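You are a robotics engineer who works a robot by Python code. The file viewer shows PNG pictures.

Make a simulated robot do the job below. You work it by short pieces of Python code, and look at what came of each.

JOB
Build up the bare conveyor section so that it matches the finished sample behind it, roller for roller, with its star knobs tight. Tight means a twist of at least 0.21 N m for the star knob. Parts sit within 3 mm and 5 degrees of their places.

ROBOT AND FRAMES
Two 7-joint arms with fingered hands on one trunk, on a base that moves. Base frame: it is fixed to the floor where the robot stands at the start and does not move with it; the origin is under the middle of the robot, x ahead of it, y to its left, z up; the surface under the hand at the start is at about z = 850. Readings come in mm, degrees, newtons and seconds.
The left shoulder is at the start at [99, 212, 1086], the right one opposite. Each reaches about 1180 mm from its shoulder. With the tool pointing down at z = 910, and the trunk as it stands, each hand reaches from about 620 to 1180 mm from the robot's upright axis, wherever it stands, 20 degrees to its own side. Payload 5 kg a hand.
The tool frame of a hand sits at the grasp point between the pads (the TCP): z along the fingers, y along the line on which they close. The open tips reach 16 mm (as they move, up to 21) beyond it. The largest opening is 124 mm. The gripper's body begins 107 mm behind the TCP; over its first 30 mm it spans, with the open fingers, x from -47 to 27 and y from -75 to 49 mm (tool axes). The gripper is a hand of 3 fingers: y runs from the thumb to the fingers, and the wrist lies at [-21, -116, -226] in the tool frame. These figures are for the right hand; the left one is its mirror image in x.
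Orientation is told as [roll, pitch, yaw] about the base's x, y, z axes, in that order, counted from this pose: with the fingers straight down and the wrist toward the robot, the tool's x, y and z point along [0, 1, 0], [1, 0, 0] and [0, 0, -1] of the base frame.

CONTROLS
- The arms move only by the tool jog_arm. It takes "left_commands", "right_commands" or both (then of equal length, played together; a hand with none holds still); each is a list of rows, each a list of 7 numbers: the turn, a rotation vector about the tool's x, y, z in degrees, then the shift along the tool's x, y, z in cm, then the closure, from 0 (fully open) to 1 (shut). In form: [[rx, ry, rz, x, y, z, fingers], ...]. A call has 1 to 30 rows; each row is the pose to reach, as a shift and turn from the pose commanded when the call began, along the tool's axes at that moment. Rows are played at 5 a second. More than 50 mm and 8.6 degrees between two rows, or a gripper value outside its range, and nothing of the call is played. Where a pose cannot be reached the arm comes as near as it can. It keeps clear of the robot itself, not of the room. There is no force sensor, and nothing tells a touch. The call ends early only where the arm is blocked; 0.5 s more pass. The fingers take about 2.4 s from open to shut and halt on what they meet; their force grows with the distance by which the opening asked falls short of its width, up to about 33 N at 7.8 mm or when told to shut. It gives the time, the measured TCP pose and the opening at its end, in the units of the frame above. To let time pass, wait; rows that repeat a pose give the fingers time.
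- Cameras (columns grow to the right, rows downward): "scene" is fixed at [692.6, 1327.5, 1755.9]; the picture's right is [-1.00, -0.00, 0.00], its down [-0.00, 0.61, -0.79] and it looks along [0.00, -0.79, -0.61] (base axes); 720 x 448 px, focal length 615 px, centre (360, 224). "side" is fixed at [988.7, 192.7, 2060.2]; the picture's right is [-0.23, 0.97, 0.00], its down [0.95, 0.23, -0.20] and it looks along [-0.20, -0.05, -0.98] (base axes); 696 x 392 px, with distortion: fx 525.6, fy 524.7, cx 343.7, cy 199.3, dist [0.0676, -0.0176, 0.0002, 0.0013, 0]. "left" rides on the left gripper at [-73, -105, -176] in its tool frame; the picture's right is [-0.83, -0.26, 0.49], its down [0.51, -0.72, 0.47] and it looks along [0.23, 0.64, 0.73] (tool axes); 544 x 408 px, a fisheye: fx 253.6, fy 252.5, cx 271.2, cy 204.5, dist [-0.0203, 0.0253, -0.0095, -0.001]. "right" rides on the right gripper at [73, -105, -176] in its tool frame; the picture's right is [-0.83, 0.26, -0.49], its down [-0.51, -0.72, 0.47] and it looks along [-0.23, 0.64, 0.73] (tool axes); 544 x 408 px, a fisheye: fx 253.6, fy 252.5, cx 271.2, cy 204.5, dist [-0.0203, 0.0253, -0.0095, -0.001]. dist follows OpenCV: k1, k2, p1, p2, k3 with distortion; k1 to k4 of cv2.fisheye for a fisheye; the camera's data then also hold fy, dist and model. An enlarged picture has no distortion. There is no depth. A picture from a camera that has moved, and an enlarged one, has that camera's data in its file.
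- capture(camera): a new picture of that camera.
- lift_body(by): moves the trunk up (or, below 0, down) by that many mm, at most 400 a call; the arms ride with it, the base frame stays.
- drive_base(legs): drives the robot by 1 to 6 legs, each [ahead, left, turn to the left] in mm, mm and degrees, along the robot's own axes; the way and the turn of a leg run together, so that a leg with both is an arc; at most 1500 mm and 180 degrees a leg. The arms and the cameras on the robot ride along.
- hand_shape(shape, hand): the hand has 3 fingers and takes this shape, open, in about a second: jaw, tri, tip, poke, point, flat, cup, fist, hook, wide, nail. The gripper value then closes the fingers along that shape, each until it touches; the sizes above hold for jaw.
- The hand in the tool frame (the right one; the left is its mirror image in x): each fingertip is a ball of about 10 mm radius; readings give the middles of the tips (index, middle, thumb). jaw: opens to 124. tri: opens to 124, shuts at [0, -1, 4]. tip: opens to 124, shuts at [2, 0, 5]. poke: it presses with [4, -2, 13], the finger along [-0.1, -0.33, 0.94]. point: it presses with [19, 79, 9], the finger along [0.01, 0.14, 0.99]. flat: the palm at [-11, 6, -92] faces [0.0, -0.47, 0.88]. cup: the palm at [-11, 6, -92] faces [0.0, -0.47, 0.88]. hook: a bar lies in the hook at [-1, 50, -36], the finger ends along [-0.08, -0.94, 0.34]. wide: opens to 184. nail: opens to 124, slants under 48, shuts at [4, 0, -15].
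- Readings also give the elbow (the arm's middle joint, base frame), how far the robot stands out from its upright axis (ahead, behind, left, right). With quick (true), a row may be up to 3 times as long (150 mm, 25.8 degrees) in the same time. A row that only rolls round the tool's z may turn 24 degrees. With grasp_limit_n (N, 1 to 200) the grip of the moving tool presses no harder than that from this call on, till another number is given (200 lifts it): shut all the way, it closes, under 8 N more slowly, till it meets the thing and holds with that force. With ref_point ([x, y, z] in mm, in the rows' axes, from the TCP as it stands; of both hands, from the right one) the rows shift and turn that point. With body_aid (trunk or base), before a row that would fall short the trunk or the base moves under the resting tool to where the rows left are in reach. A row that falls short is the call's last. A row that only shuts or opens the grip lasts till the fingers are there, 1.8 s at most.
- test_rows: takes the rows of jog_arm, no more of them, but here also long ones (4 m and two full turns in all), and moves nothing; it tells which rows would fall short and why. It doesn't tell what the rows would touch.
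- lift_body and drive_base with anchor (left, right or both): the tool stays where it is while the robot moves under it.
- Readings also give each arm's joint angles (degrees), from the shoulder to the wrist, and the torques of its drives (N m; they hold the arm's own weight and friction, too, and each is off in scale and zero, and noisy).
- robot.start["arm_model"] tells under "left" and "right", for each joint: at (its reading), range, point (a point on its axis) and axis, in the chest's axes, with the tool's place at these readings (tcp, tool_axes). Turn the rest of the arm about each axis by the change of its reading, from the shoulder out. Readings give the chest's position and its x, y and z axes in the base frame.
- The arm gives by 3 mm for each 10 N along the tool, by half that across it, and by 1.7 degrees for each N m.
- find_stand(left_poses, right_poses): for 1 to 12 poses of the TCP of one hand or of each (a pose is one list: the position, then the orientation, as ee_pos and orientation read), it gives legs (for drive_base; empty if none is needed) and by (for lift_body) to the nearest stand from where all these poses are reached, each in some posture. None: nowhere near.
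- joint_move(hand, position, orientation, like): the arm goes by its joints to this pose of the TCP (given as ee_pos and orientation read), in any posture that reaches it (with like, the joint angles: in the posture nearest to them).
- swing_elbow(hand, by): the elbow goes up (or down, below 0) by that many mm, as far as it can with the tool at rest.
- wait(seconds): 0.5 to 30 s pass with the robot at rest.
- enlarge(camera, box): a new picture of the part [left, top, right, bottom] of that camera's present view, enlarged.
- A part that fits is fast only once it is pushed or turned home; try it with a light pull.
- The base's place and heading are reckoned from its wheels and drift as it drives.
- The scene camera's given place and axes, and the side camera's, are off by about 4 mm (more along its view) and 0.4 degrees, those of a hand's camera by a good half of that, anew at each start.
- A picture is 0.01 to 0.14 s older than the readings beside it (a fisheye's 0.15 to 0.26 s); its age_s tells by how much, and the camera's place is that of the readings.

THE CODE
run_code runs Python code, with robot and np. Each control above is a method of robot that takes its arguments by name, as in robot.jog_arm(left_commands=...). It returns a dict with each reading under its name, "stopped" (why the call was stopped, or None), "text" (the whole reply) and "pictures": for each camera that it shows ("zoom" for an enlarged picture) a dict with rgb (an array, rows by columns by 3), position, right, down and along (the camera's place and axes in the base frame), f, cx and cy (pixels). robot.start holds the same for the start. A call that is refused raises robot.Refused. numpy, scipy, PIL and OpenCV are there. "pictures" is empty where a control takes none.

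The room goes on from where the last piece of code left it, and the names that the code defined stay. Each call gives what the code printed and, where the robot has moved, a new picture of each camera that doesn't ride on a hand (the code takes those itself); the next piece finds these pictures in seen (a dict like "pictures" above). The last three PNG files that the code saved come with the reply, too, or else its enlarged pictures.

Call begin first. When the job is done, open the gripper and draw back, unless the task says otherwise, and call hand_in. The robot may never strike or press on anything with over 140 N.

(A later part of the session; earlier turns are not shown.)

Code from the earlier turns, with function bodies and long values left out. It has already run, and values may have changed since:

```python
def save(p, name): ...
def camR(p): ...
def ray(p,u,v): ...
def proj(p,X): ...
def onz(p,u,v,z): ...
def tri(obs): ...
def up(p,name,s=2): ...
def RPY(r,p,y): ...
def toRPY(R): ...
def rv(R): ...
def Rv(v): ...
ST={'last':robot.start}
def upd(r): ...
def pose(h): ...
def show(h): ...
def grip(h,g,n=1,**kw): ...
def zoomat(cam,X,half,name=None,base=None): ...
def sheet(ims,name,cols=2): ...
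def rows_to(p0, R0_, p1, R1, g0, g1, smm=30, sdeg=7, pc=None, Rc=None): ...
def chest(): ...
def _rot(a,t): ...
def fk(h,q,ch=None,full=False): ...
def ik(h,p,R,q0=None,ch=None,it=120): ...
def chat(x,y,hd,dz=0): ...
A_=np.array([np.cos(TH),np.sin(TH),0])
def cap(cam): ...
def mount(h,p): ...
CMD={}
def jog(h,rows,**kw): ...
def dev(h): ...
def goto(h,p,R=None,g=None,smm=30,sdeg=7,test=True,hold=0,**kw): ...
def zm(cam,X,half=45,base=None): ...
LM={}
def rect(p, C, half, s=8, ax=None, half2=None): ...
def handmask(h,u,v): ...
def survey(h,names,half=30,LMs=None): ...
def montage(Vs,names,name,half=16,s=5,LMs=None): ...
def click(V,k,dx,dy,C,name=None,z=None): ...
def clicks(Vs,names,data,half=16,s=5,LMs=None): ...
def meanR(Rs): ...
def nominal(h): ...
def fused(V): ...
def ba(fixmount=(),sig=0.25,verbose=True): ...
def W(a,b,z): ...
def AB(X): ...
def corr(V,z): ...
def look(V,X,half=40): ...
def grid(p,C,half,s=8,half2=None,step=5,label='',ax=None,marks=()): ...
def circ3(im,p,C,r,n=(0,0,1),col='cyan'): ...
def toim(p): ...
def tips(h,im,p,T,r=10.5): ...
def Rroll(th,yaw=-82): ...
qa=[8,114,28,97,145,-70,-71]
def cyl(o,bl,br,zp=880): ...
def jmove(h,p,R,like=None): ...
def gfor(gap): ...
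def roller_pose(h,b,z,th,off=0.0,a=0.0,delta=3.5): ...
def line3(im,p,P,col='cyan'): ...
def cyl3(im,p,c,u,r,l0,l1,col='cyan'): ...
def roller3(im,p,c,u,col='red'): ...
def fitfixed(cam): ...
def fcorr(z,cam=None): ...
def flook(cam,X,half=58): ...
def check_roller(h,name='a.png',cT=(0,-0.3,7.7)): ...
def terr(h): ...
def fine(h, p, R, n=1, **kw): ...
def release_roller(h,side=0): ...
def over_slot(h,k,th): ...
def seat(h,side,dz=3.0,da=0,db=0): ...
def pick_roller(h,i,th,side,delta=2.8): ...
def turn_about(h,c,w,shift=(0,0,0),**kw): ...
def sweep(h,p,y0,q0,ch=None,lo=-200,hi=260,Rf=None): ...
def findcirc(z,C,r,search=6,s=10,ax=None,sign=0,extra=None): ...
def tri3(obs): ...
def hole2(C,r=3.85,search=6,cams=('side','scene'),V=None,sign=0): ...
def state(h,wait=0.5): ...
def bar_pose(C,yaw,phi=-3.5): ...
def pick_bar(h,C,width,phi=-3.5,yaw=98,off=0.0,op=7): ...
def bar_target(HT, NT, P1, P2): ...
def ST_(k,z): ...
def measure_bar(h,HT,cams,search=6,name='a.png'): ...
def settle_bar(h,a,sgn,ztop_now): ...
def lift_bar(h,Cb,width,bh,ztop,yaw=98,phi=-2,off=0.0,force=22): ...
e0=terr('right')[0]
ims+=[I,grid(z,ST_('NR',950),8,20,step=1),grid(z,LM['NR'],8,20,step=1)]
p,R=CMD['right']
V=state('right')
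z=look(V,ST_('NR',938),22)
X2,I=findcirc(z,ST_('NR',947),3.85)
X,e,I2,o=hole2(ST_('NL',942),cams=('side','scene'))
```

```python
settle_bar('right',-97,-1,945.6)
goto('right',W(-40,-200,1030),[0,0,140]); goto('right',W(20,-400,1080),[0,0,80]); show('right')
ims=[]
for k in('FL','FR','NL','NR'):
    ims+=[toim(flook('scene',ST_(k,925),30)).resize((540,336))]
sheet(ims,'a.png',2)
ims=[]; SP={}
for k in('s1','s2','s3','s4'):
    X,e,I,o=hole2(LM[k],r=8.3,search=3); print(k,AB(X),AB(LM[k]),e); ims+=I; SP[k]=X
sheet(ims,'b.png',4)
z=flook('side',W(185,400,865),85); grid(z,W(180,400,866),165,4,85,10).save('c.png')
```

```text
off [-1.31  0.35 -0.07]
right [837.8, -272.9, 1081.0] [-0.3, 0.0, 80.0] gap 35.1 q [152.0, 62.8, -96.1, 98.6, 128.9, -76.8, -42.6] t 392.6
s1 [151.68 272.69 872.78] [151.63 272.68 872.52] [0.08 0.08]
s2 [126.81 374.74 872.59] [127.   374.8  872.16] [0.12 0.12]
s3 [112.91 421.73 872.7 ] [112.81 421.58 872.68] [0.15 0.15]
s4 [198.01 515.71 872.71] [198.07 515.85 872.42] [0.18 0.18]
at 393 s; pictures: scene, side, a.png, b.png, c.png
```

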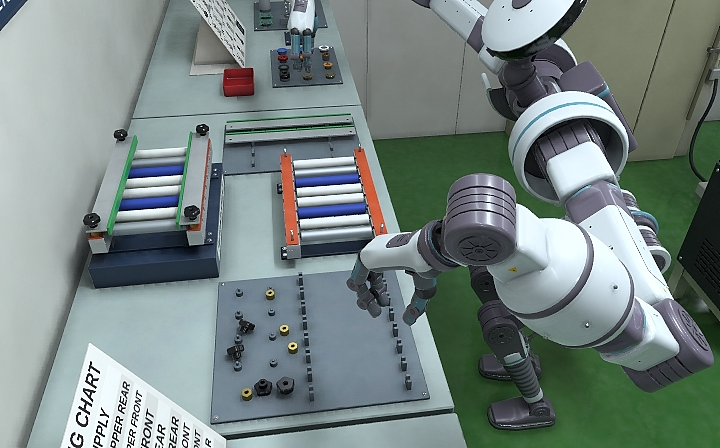

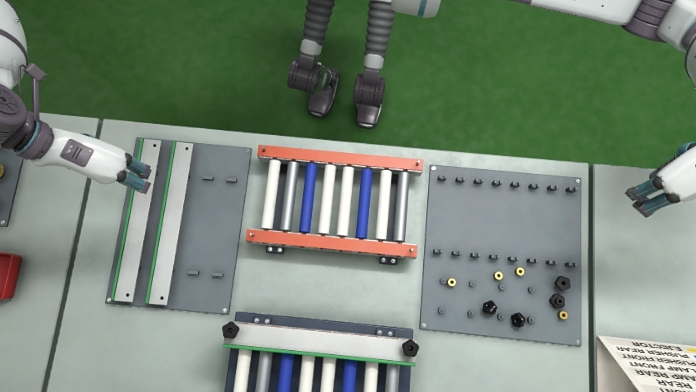

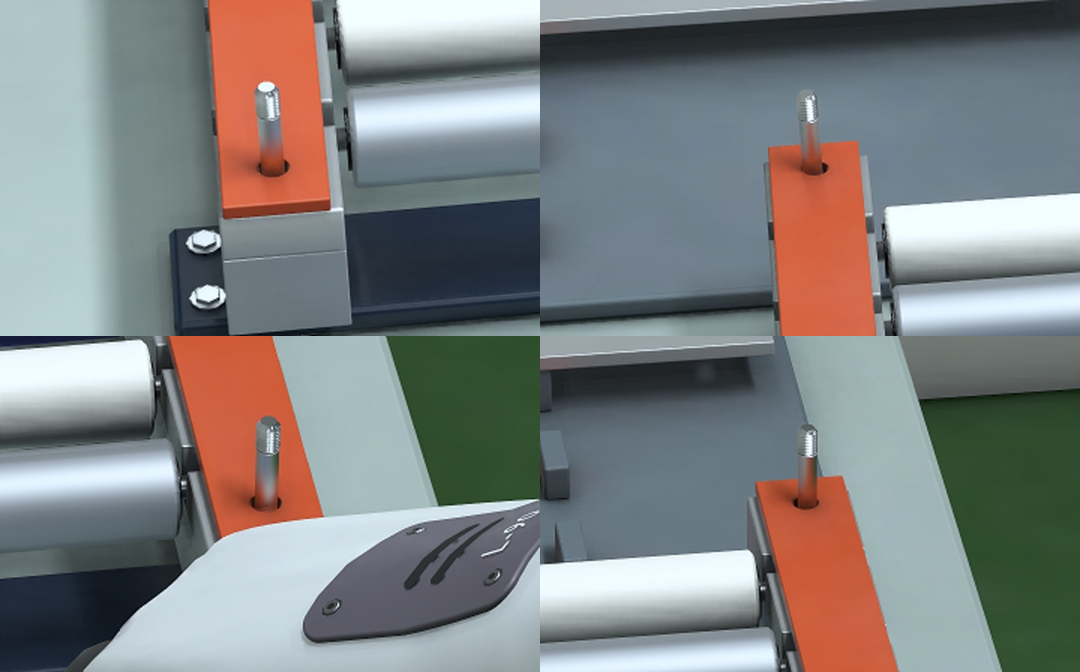

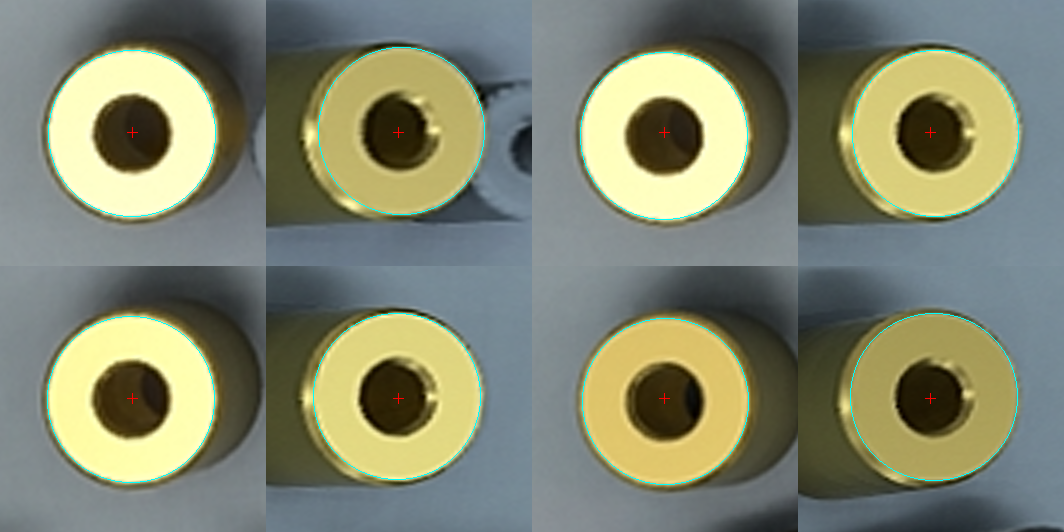

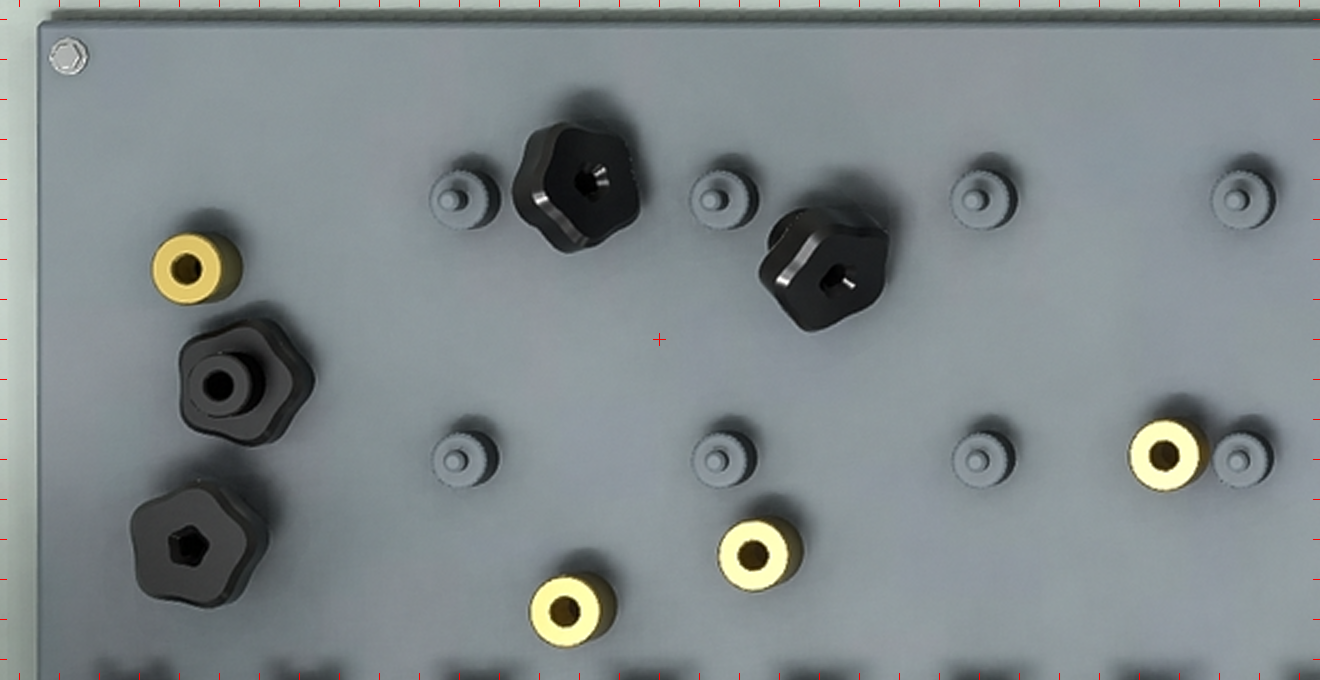

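```python
qr=[128.5,56.2,-76.0,100.5,110.1,-72.2,-25.1]
for k in ['s1','s2','s3','s4']:
    p=SP[k]+[0,0,2]; print(k,'L',sweep('left',p,-52,qa)); 
    if k in('s1','s2','s3'): print(k,'R',sweep('right',p,83,qr))
for k in ['FL','NL','FR','NR']:
    p=ST_(k,960); print(k,'L',sweep('left',p,-82,qa)); print(k,'R',sweep('right',p,83,qr))
```

```text
s1 L -202:0 -187:6 -172:9 -157:11 -142:15 -127:20 -112:27 -97:27 -82:30 -67:34 -52:40 -37:39 -22:34 -7:31 8:28 23:27 38:27 53:25 68:20 83:16 98:13 113:9 128:6 143:1
s1 R -22:1 -7:6 8:10 23:13 38:16 53:17 68:17 83:16 98:13 113:9 128:3
s2 L -187:3 -172:8 -157:11 -142:13 -127:16 -112:22 -97:30 -82:32 -67:36 -52:43 -37:42 -22:37 -7:33 8:30 23:27 38:27 53:28 68:27 83:23 98:19 113:15 128:11 143:7 158:2
s2 R 23:1 38:4 53:5 68:6 83:5 98:2
s3 L -187:0 -172:7 -157:10 -142:12 -127:15 -112:20 -97:27 -82:32 -67:36 -52:43 -37:44 -22:39 -7:35 8:31 23:28 38:27 53:28 68:30 83:26 98:21 113:17 128:13 143:9 158:5
s3 R 68:0 83:0
s4 L -142:0 -127:3 -112:8 -97:15 -82:24 -67:26 -52:31 -37:38 -22:47 -7:49 8:49 23:47 38:43 53:38 68:32 83:27 98:23 113:19 128:15 143:11 158:8 173:6 188:3
FL L -202:4 -187:6 -172:9 -157:12 -142:16 -127:21 -112:27 -97:30 -82:34 -67:36 -52:32 -37:28 -22:24 -7:21 8:19 23:19 38:20 53:17 68:13 83:9 98:6 113:3 128:0
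FL R -67:3 -52:7 -37:11 -22:15 -7:20 8:23 23:27 38:29 53:30 68:30 83:29 98:27 113:24 128:21 143:17 158:13 173:8 188:1
NL L -202:13 -187:15 -172:17 -157:19 -142:23 -127:23 -112:20 -97:17 -82:14 -67:10 -52:5 -37:1
NL R -67:5 -52:9 -37:12 -22:15 -7:18 8:22 23:24 38:23 53:24 68:26 83:29 98:33 113:31 128:29 143:26 158:23 173:20 188:17 203:12 218:9 233:7 248:4 263:2
FR L -82:1 -67:3 -52:3 -37:3 -22:1
FR R -112:4 -97:10 -82:11 -67:13 -52:15 -37:18 -22:22 -7:26 8:28 23:29 38:32 53:35 68:40 83:39 98:34 113:29 128:23 143:18 158:13 173:9 188:6 203:4 218:2
NR L -112:3 -97:5 -82:6 -67:7 -52:5 -37:3
NR R -82:0 -67:9 -52:10 -37:7 -22:4 -7:2 8:1 23:2 38:4 53:7 68:11 83:15 98:19 113:24 128:27 143:24 158:20 173:17 188:14 203:11 218:9 233:7 248:5
at 393 s; pictures: none, as the robot has not moved
```

```python
def spacer_down(h,X,yaw,ztcp=874.8,gap=24):
    R=RPY(0,0,yaw); p=np.array([X[0],X[1],ztcp])-R@np.array([0,3.0,0])
    goto(h,[p[0],p[1],990],R,g=gfor(gap))
    e,w=fine(h,p+[0,0,25],R); R=CMD[h][1]
    goto(h,p-e,R,smm=5,hold=1); V=state(h); print('down: off',V['T'][0]-p,ST['last'][h+'_finger_gap'],ST['last'][h+'_fingertips']); 
    print('spacer in tool',V['T'][1].T@(X-V['T'][0])); return V
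goto('left',W(60,420,1060),[0,0,-60])
V=spacer_down('left',SP['s2'],-81)
z=look(V,SP['s2'],40); im=toim(z); tips('left',im,z,V['T'],9.5); circ3(im,z,SP['s2'],8.3,col='red')
sheet([im,flook('scene',SP['s2'],40)],'a.png')
```

```text
down: off [ 0.34 -0.11  0.19] 25.8 [[-12.1, 21.7, 4.7], [12.1, 21.3, 5.1], [0.1, -23.2, 3.7]]
spacer in tool [-0.31  2.83  2.41]
at 401 s; pictures: scene, side, a.png
```

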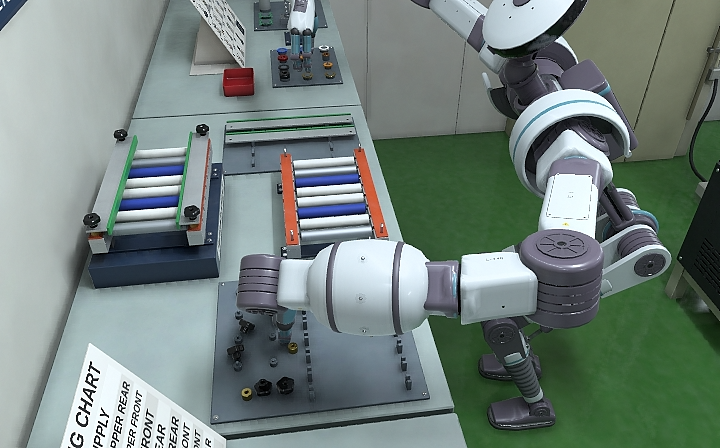

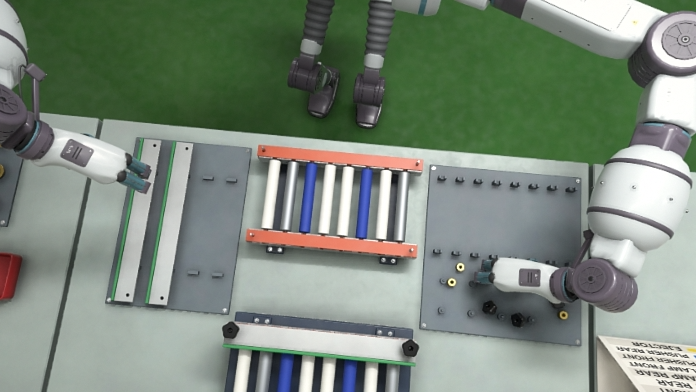

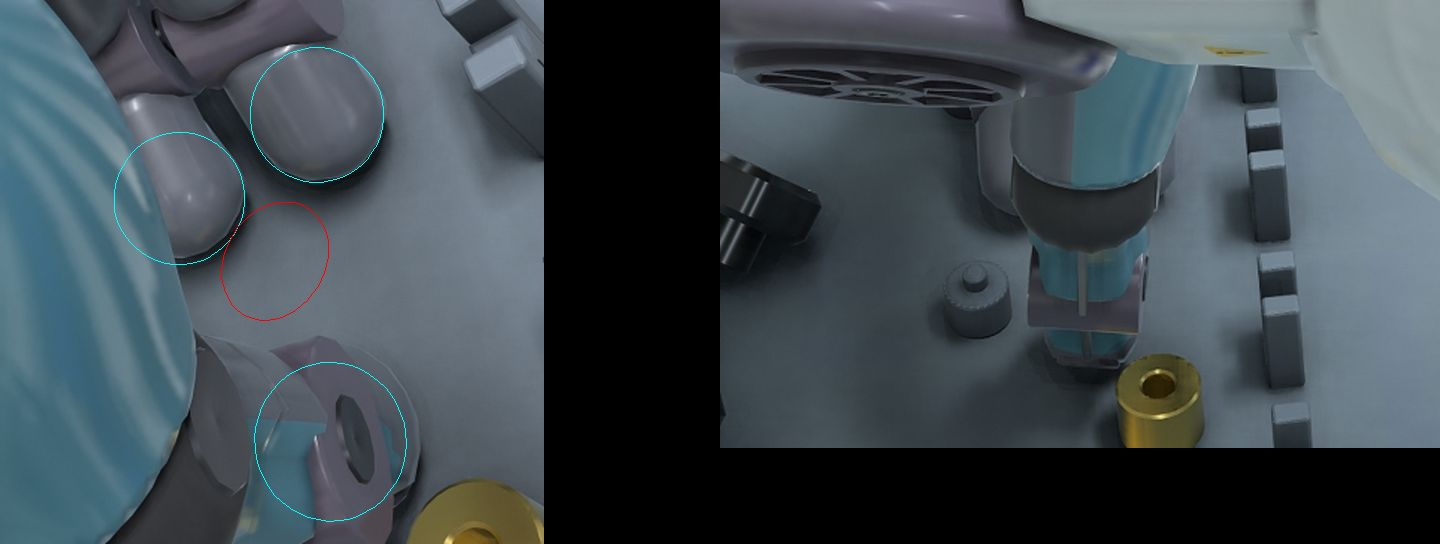

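```python
p,R=CMD['left']; goto('left',p+[0,0,40],R,smm=10); goto('left',p+[0,0,150],R); goto('left',W(-60,520,1080),[0,0,-30])
z=flook('side',W(165,400,865),95); grid(z,W(165,390,872.7),175,4,100,10).save('a.png')
save(flook('scene',W(165,400,865),75),'b.png')
```

```text
at 406 s; pictures: scene, side, a.png, b.png
```

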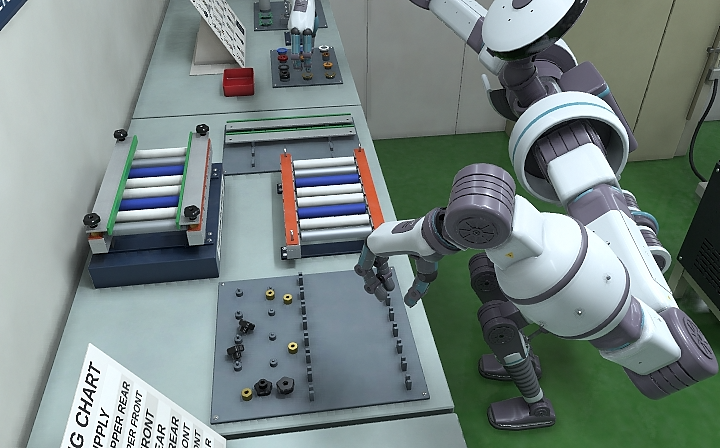

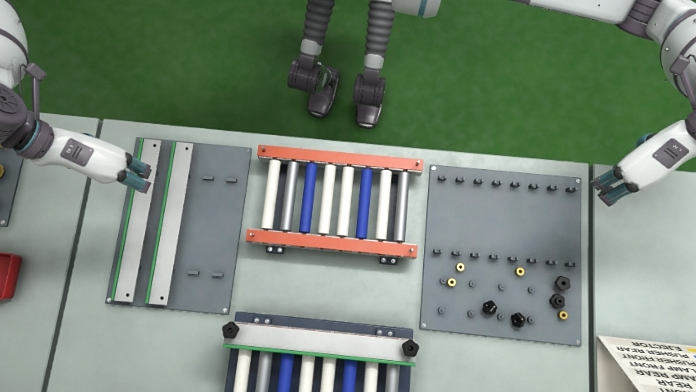

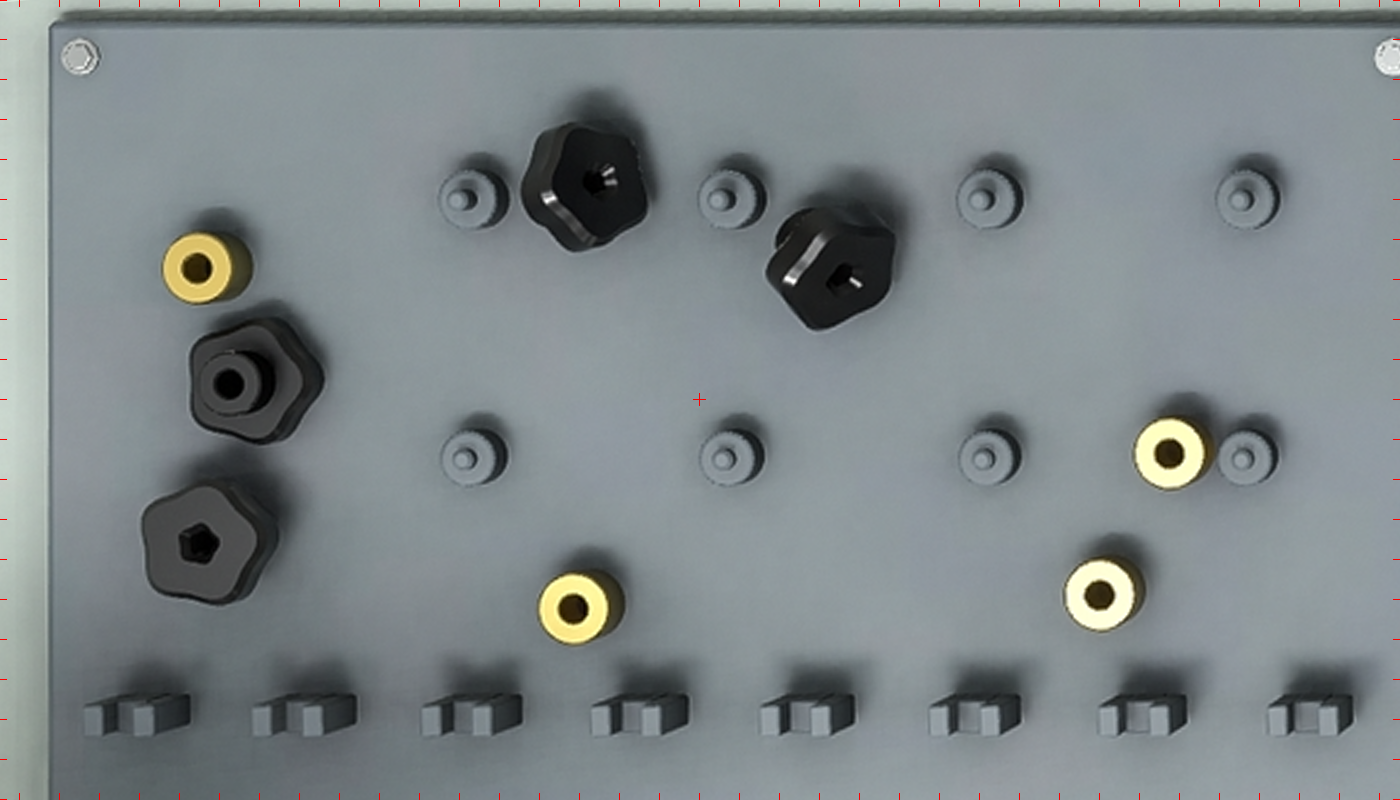

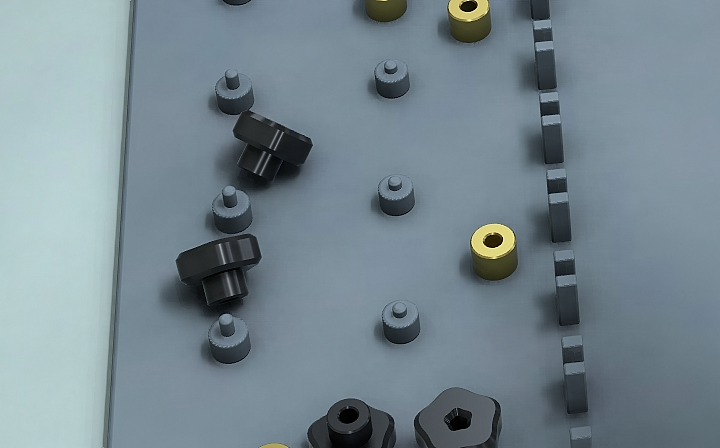

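```python
X,e,I,o=hole2(W(116,290,872.7),r=8.3,search=4); SP['s2']=X; print(AB(X),e)
for k in('s1','s3','s4'):
    X,e,I,o=hole2(LM[k],r=8.3,search=3); print(k,AB(X),e); SP[k]=X
V=spacer_down('left',SP['s3'],-70)
def see_spacer(h,V,X):
    z=look(V,X,40); im=toim(z); tips(h,im,z,V['T'],9.5); circ3(im,z,X,8.3,col='red'); Y,I=findcirc(z,X,8.3,4,extra=3.9); print('seen',AB(Y),'in tool',V['T'][1].T@(Y-V['T'][0])); sheet([im,I],'a.png'); return Y
see_spacer('left',V,SP['s3'])
```

```text
[116.35 290.07 872.64] [0.1 0.1]
s1 [151.68 272.69 872.78] [0.08 0.08]
s3 [112.92 421.71 872.79] [0.14 0.14]
s4 [198.01 515.71 872.71] [0.18 0.18]
down: off [ 0.29 -0.77 -0.68] 25.9 [[-12.1, 21.7, 4.7], [12.1, 21.3, 5.1], [0.1, -23.2, 3.7]]
spacer in tool [-0.01  2.18  1.33]
seen [112.37 421.56 872.79] in tool [-0.58  2.21  1.34]
at 413 s; pictures: scene, side, a.png
```

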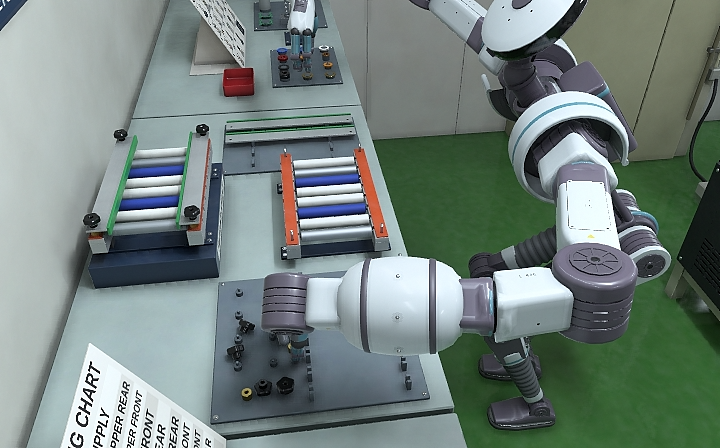

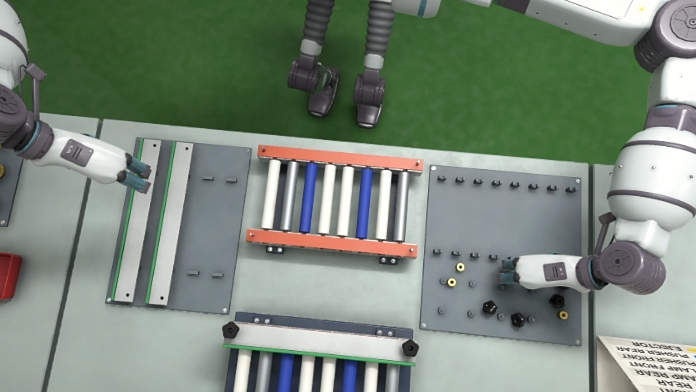

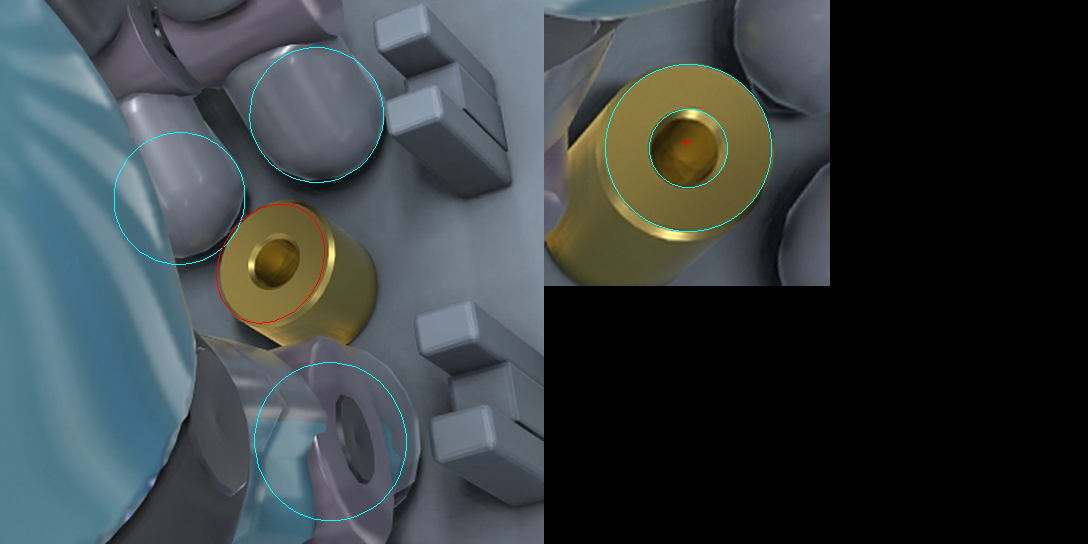

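```python
def take_spacer(h,zt):
    r=grip(h,1.0,2,grasp_limit_n=8); print(r[h+'_finger_gap'],r[h+'_fingertips'])
    p,R=CMD[h]; goto(h,p+[0,0,32],R,smm=8,hold=1); r=ST['last']; print(r[h+'_finger_gap'],r[h+'_fingertips'])
    return held_spacer(h,zt)
def held_spacer(h,zt,name='a.png'):
    V=state(h); T=V['T']; X=T[0]+T[1]@[0,3,zt]; z=look(V,X,30); Y,I=findcirc(z,X,8.3,4,extra=3.9,ax=(T[1][:,0],T[1][:,1])); t=T[1].T@(Y-T[0]); print('in tool',t)
    im=toim(z); cyl3(im,z,Y,T[1][:,2],9,0.7,14,'red'); sheet([im,I],name); return t
ts=take_spacer('left',1.6)
```

```text
10.8 [[-11.9, 11.3, 5.4], [12.1, 11.9, 4.0], [-0.6, -15.6, 3.3]]
8.0 [[-12.9, 11.1, 4.9], [12.8, 11.9, 4.8], [-0.6, -15.6, 3.3]]
in tool [0.15 1.15 1.6 ]
at 416 s; pictures: scene, side, a.png
```

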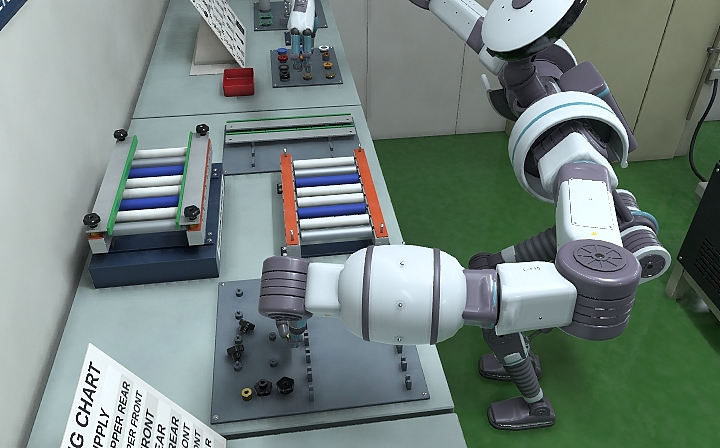

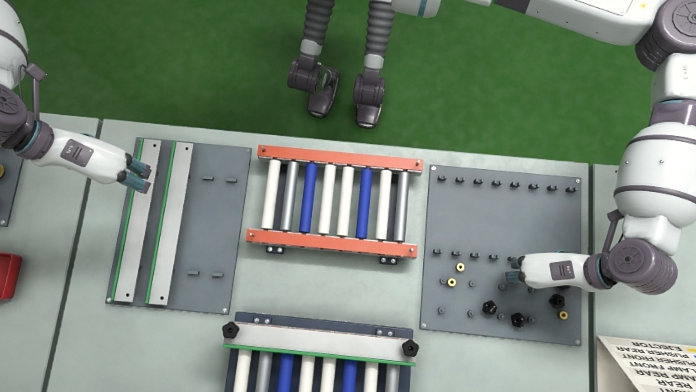

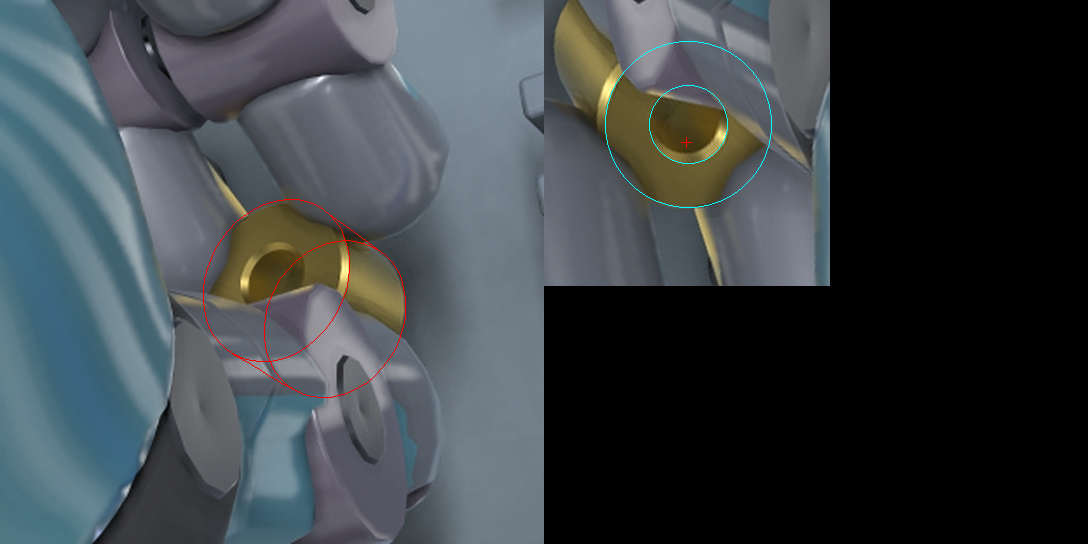

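```python
STUD={'FL':W(96.9,171.7,950),'NL':W(-96.9,171.7,950),'FR':W(96.95,-171.95,950),'NR':W(-96.95,-171.95,950)}
def spacer_over(h,k,yaw,ts):
    p,R=CMD[h]; goto(h,[p[0],p[1],1000],R)
    R=RPY(0,0,yaw); p=STUD[k]+[0,0,3+14.5]-R@ts
    goto(h,[p[0],p[1],1000],R); goto(h,p+[0,0,4],R,smm=10)
    t2=held_spacer(h,ts[2]); p=STUD[k]+[0,0,3+14.5]-R@t2
    goto(h,p,R,hold=1); es=[]
    for i in range(2):
        V=state(h); e=V['T'][0]-p; es.append(V['T'][0]-CMD[h][0]); goto(h,p-np.mean(es,0),R,hold=1,test=False)
    print('tracking',es); show(h); return t2,np.mean(es,0)
def spacer_enter(h,k,t2,e,dz=11):
    p,R=CMD[h]; goto(h,p-[0,0,dz],R,smm=2.5,hold=1); V=state(h); print('off',V['T'][0]-CMD[h][0]-e)
    X=V['T'][0]+V['T'][1]@t2; z=look(V,X,35); im=toim(z); cyl3(im,z,X,V['T'][1][:,2],9,0.7,14,'red'); sheet([im,flook('scene',STUD[k],35)],'b.png')
t2,e=spacer_over('left','NL',-115,ts); spacer_enter('left','NL',t2,e)
```

```text
in tool [0.25 1.15 1.6 ]
tracking [array([0.72, 0.65, 0.14]), array([0.69, 0.06, 0.81])]
left [643.1, 275.4, 970.1] [-0.1, 0.0, -115.0] gap 8.2 q [-10.1, 106.2, 56.0, 122.9, 139.0, -78.5, -72.6] t 423.7
off [-1.    0.26  0.06]
at 426 s; pictures: scene, side, a.png, b.png
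```

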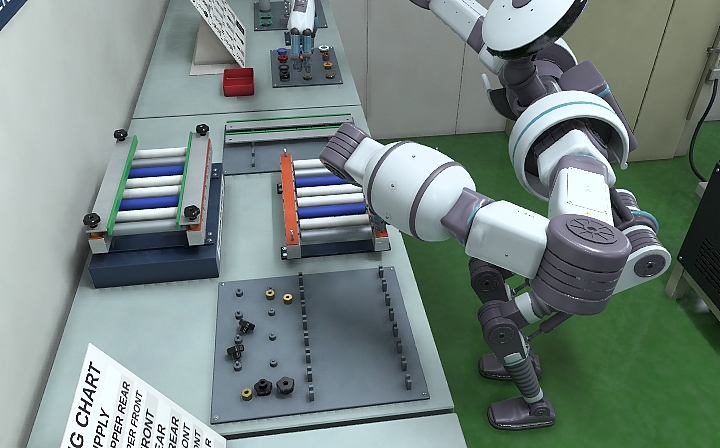

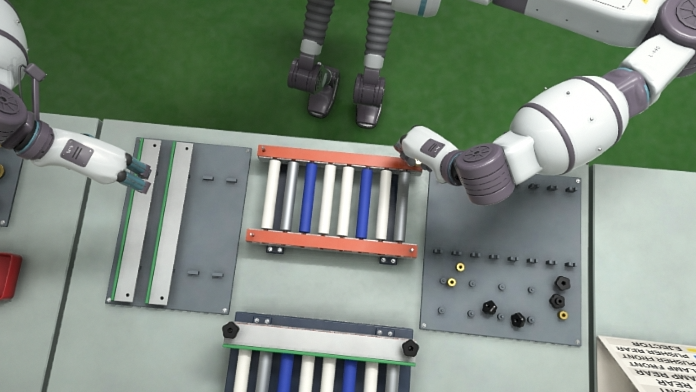

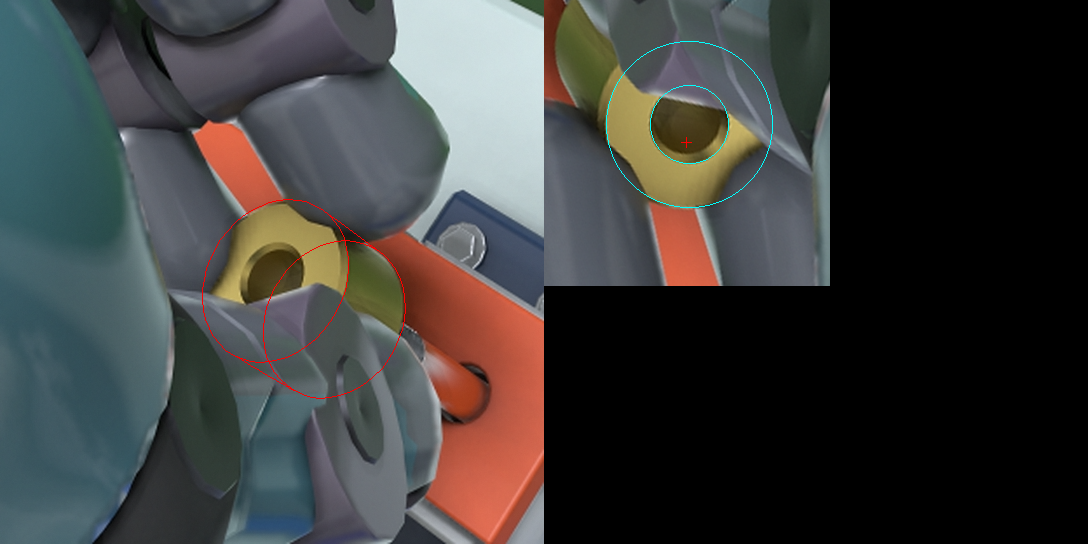

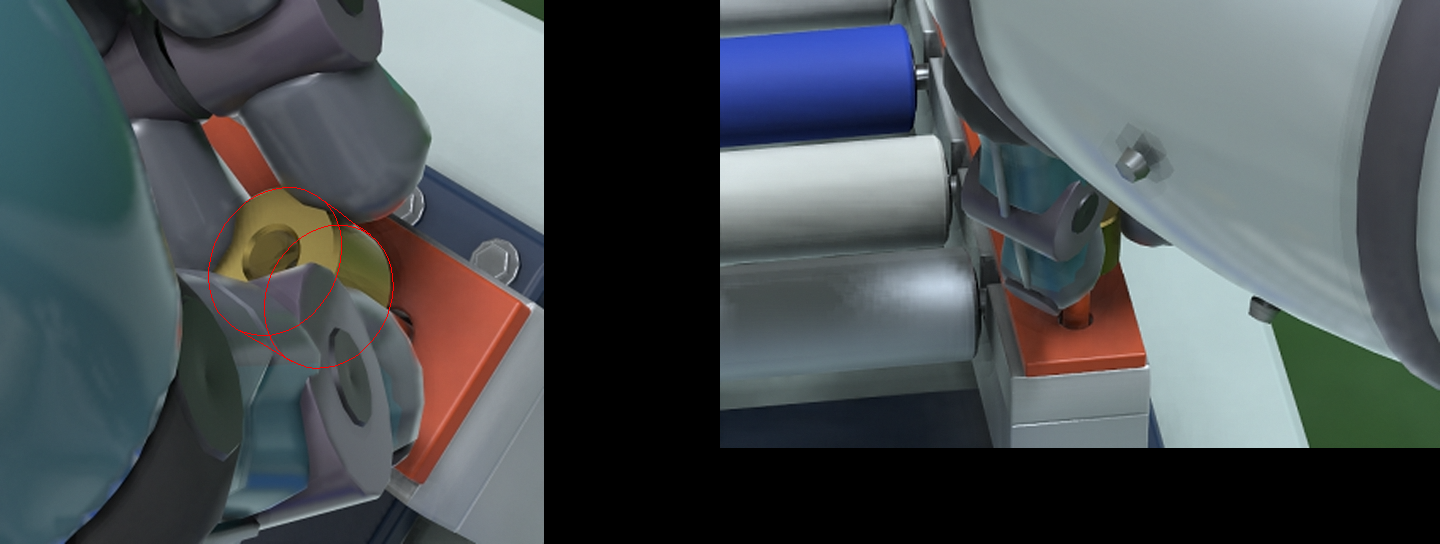

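```python
def spacer_finish(h,e,dz=14.5):
    p,R=CMD[h]; goto(h,p-[0,0,dz],R,smm=4,hold=1); V=state(h,0); print('off',V['T'][0]-CMD[h][0]-e)
    grip(h,gfor(22),2); p,R=CMD[h]; goto(h,p+[0,0,30],R,smm=8); goto(h,[p[0],p[1],1000],R)
spacer_finish('left',e)
goto('left',W(100,420,1010),[0,0,-60])
save(flook('scene',STUD['NL']-[0,0,15],35),'b.png')
V=spacer_down('left',SP['s4'],-37); see_spacer('left',V,SP['s4'])
```

```text
off [-0.85  0.53 -0.09]
down: off [ 0.37 -0.21  0.13] 23.8 [[-13.2, 20.4, 4.5], [12.0, 22.1, 5.4], [0.5, -23.1, 2.6]]
spacer in tool [-0.06  2.57  2.21]
seen [197.76 515.86 872.71] in tool [-0.13  2.29  2.21]
at 439 s; pictures: scene, side, b.png, a.png
```

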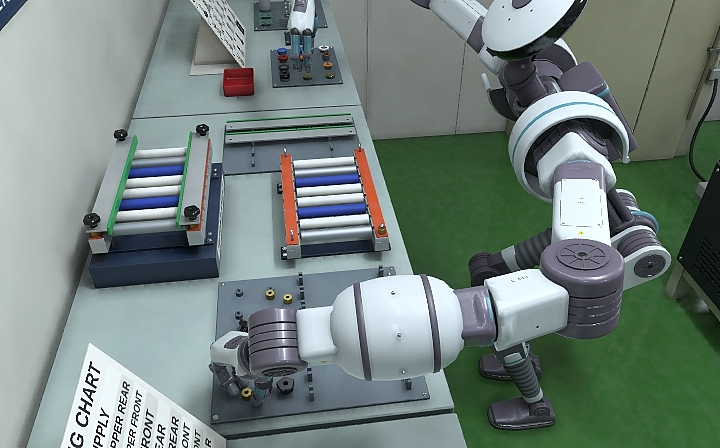

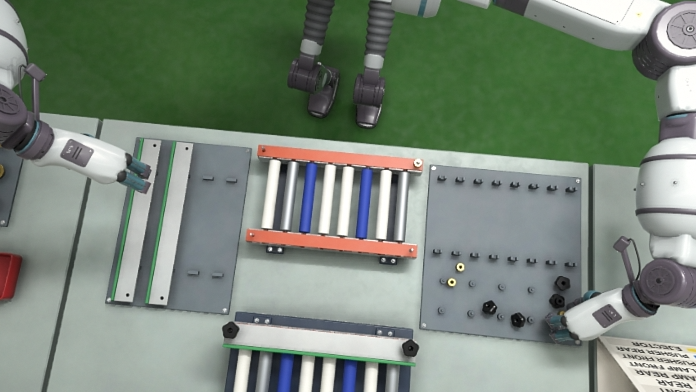

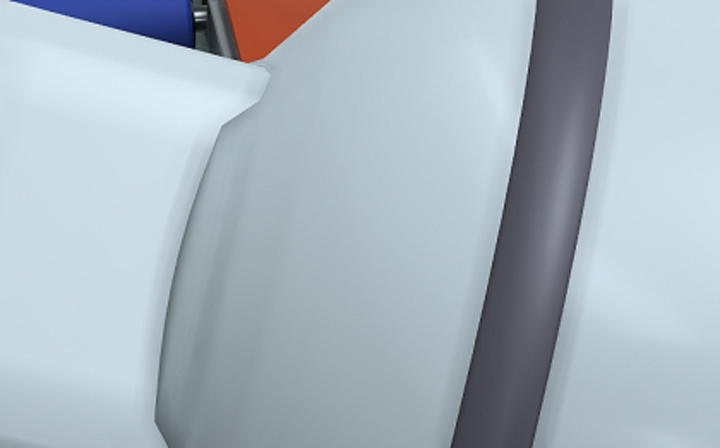

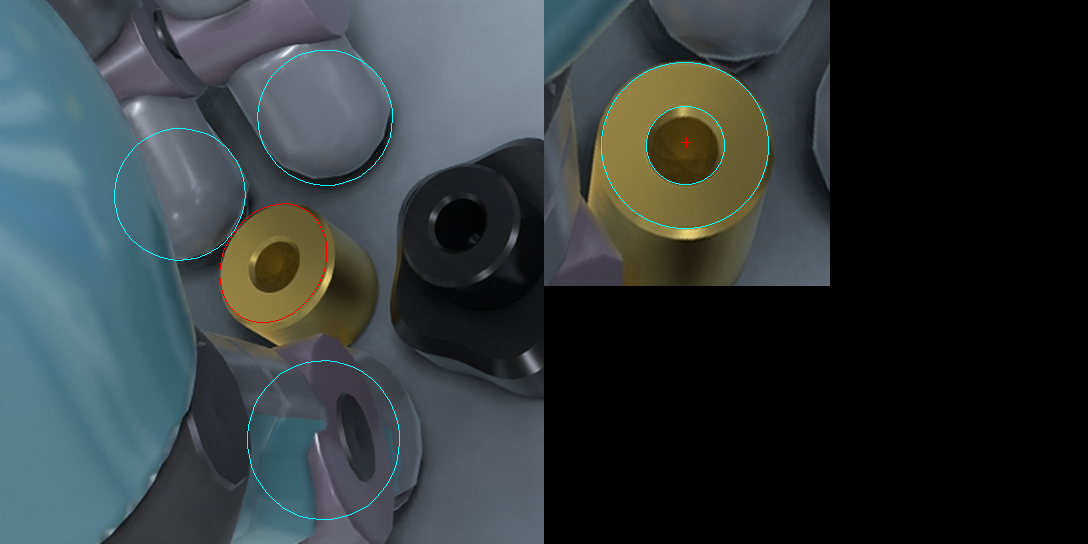

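```python
ts=take_spacer('left',2.2)
p,R=CMD['left']; goto('left',[p[0],p[1],1000],R); goto('left',W(110,380,1000),[0,0,-50])
t2,e=spacer_over('left','FL',-60,ts); spacer_enter('left','FL',t2,e)
```

```text
8.0 [[-12.1, 11.1, 5.3], [12.3, 12.5, 4.8], [-1.5, -14.7, 2.6]]
8.0 [[-12.1, 11.1, 5.3], [12.3, 12.5, 4.8], [0.2, -16.5, 3.2]]
in tool [0.45 1.85 2.2 ]
goto off by [ 1.65 -1.97  1.9 ] [ 0.18 -0.37  0.1 ]
in tool [0.75 1.95 2.2 ]
tracking [array([0.44, 0.41, 0.75]), array([1.19, 0.87, 0.81])]
left [832.9, 303.2, 969.3] [0.1, 0.0, -60.2] gap 7.3 q [-11.5, 112.2, 52.6, 109.1, 122.3, -54.5, -30.3] t 452.0
off [ 0.8  -0.08 -0.43]
at 454 s; pictures: scene, side, a.png, b.png
```

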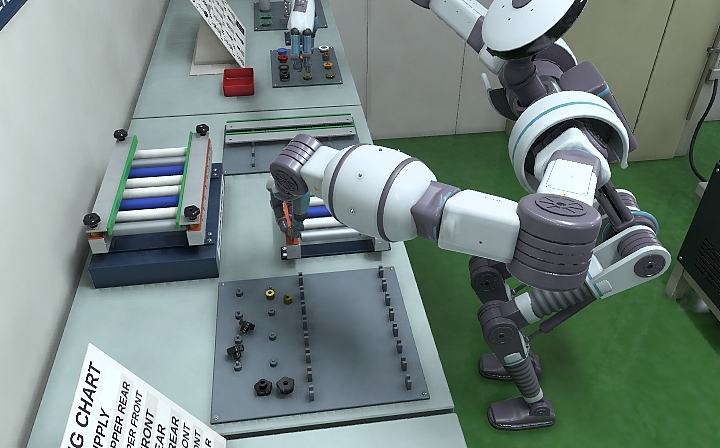

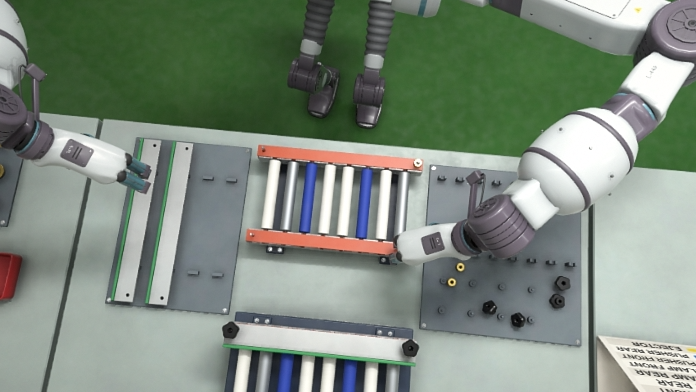

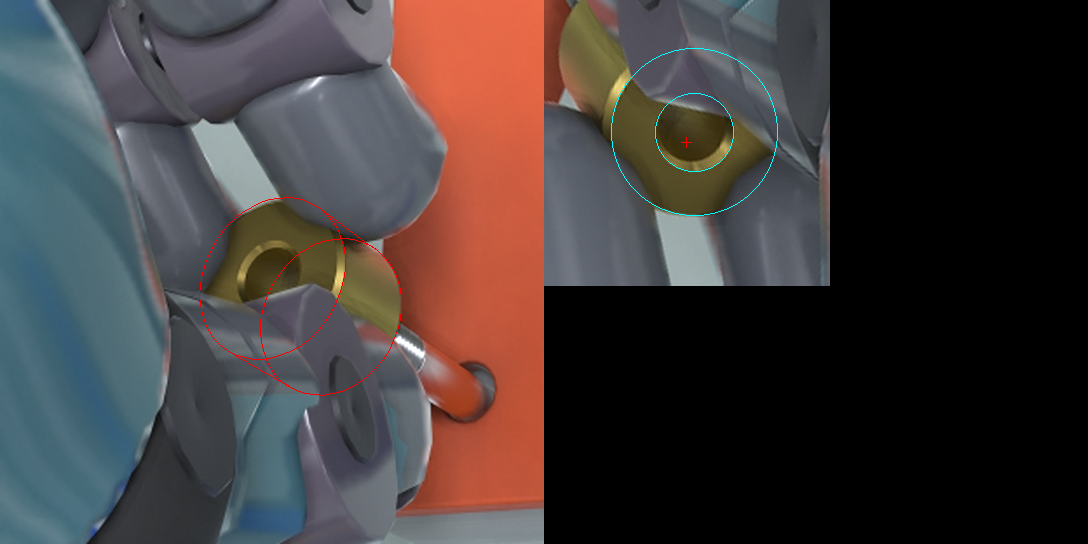

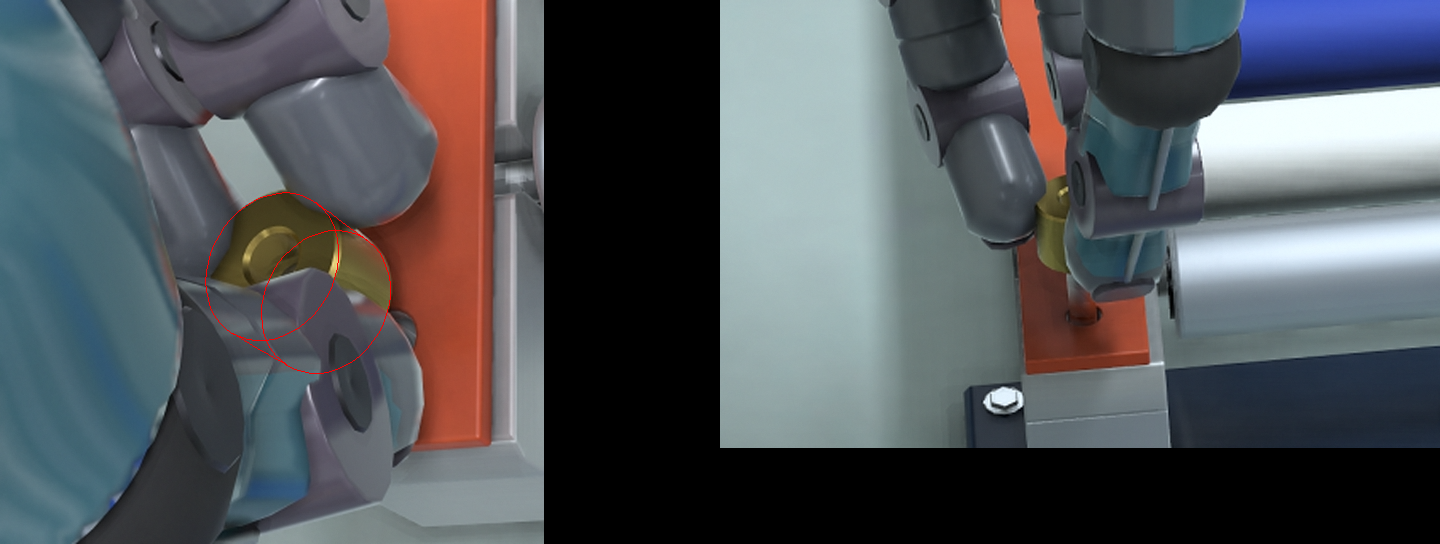

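```python
spacer_finish('left',e)
goto('left',[640,680,1100],[0,0,-30])
for k in('s1','s2'):
    X,e,I,o=hole2(SP[k],r=8.3,search=3); print(k,AB(X),e); SP[k]=X
goto('right',W(60,0,1030),[0,0,85])
V=spacer_down('right',SP['s2'],85); see_spacer('right',V,SP['s2']); show('right')
```

```text
off [ 0.15  0.18 -0.49]
s1 [151.68 272.66 872.73] [0.15 0.15]
s2 [116.3  290.12 872.66] [0.1 0.1]
down: off [-0.96 -0.32  0.08] 23.6 [[13.7, 20.8, 4.7], [-13.0, 21.0, 4.9], [0.0, -22.2, 3.9]]
spacer in tool [-0.94  3.41  2.21]
seen [116.45 290.97 872.66] in tool [-0.9   4.27  2.21]
right [835.8, 418.8, 875.1] [-0.1, 0.1, 85.3] gap 23.6 q [130.3, -6.4, -93.3, 71.3, 100.8, -51.2, -9.8] t 472.5
at 472 s; pictures: scene, side, a.png
```

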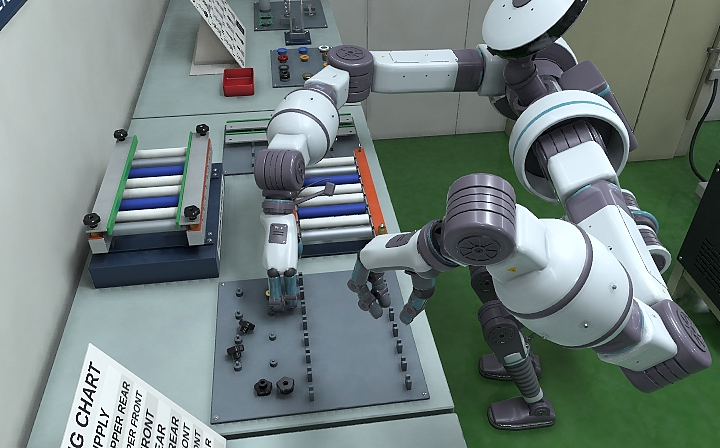

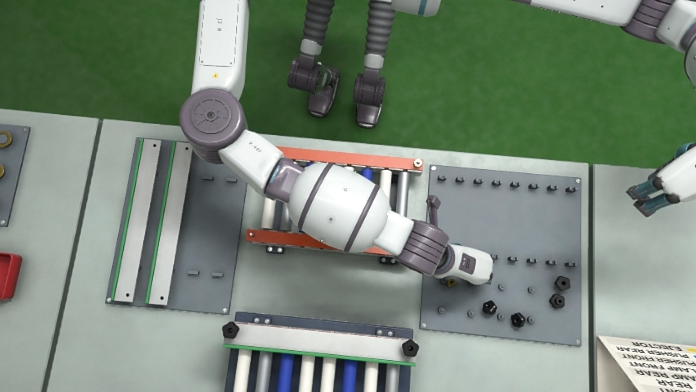

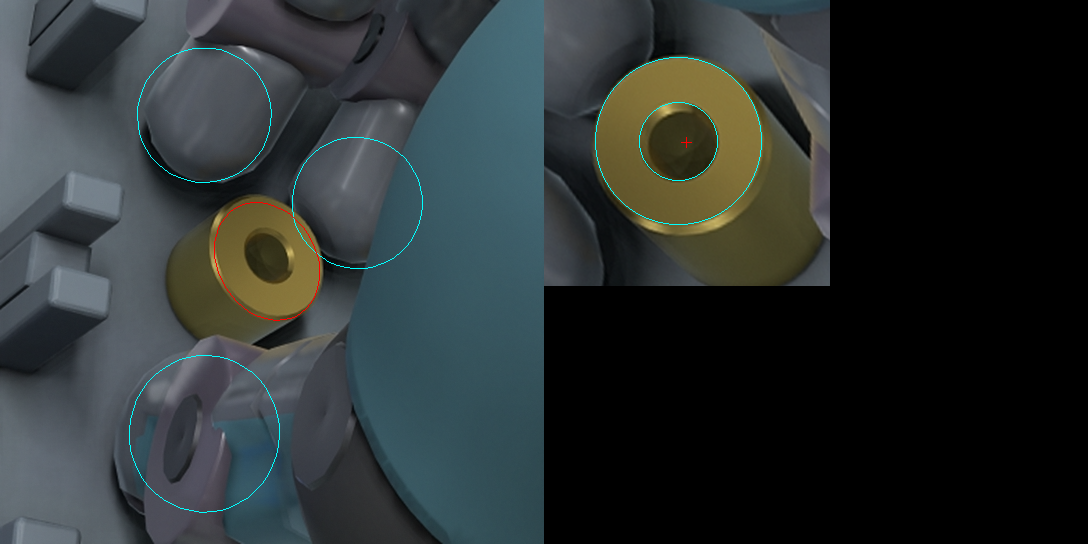

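```python
p,R=CMD['right']; goto('right',p+R@[-0.7,1.3,0],R,test=False)
ts=take_spacer('right',2.0)
t2,e=spacer_over('right','NR',120,ts); spacer_enter('right','NR',t2,e)
```

```text
9.5 [[11.9, 14.4, 3.6], [-12.2, 12.7, 5.1], [0.2, -14.2, 2.7]]
8.8 [[11.8, 14.3, 5.1], [-12.2, 12.7, 5.1], [0.2, -14.2, 2.7]]
in tool [0.25 3.75 2.  ]
in tool [0.35 3.65 2.  ]
tracking [array([0.46, 0.3 , 0.67]), array([0.32, 0.81, 0.03])]
right [692.6, -67.8, 969.6] [0.0, 0.2, 120.3] gap 8.5 q [126.4, 49.0, -74.9, 118.3, 125.1, -78.9, -49.5] t 486.7
off [ 0.37  0.11 -0.89]
at 489 s; pictures: scene, side, a.png, b.png
```

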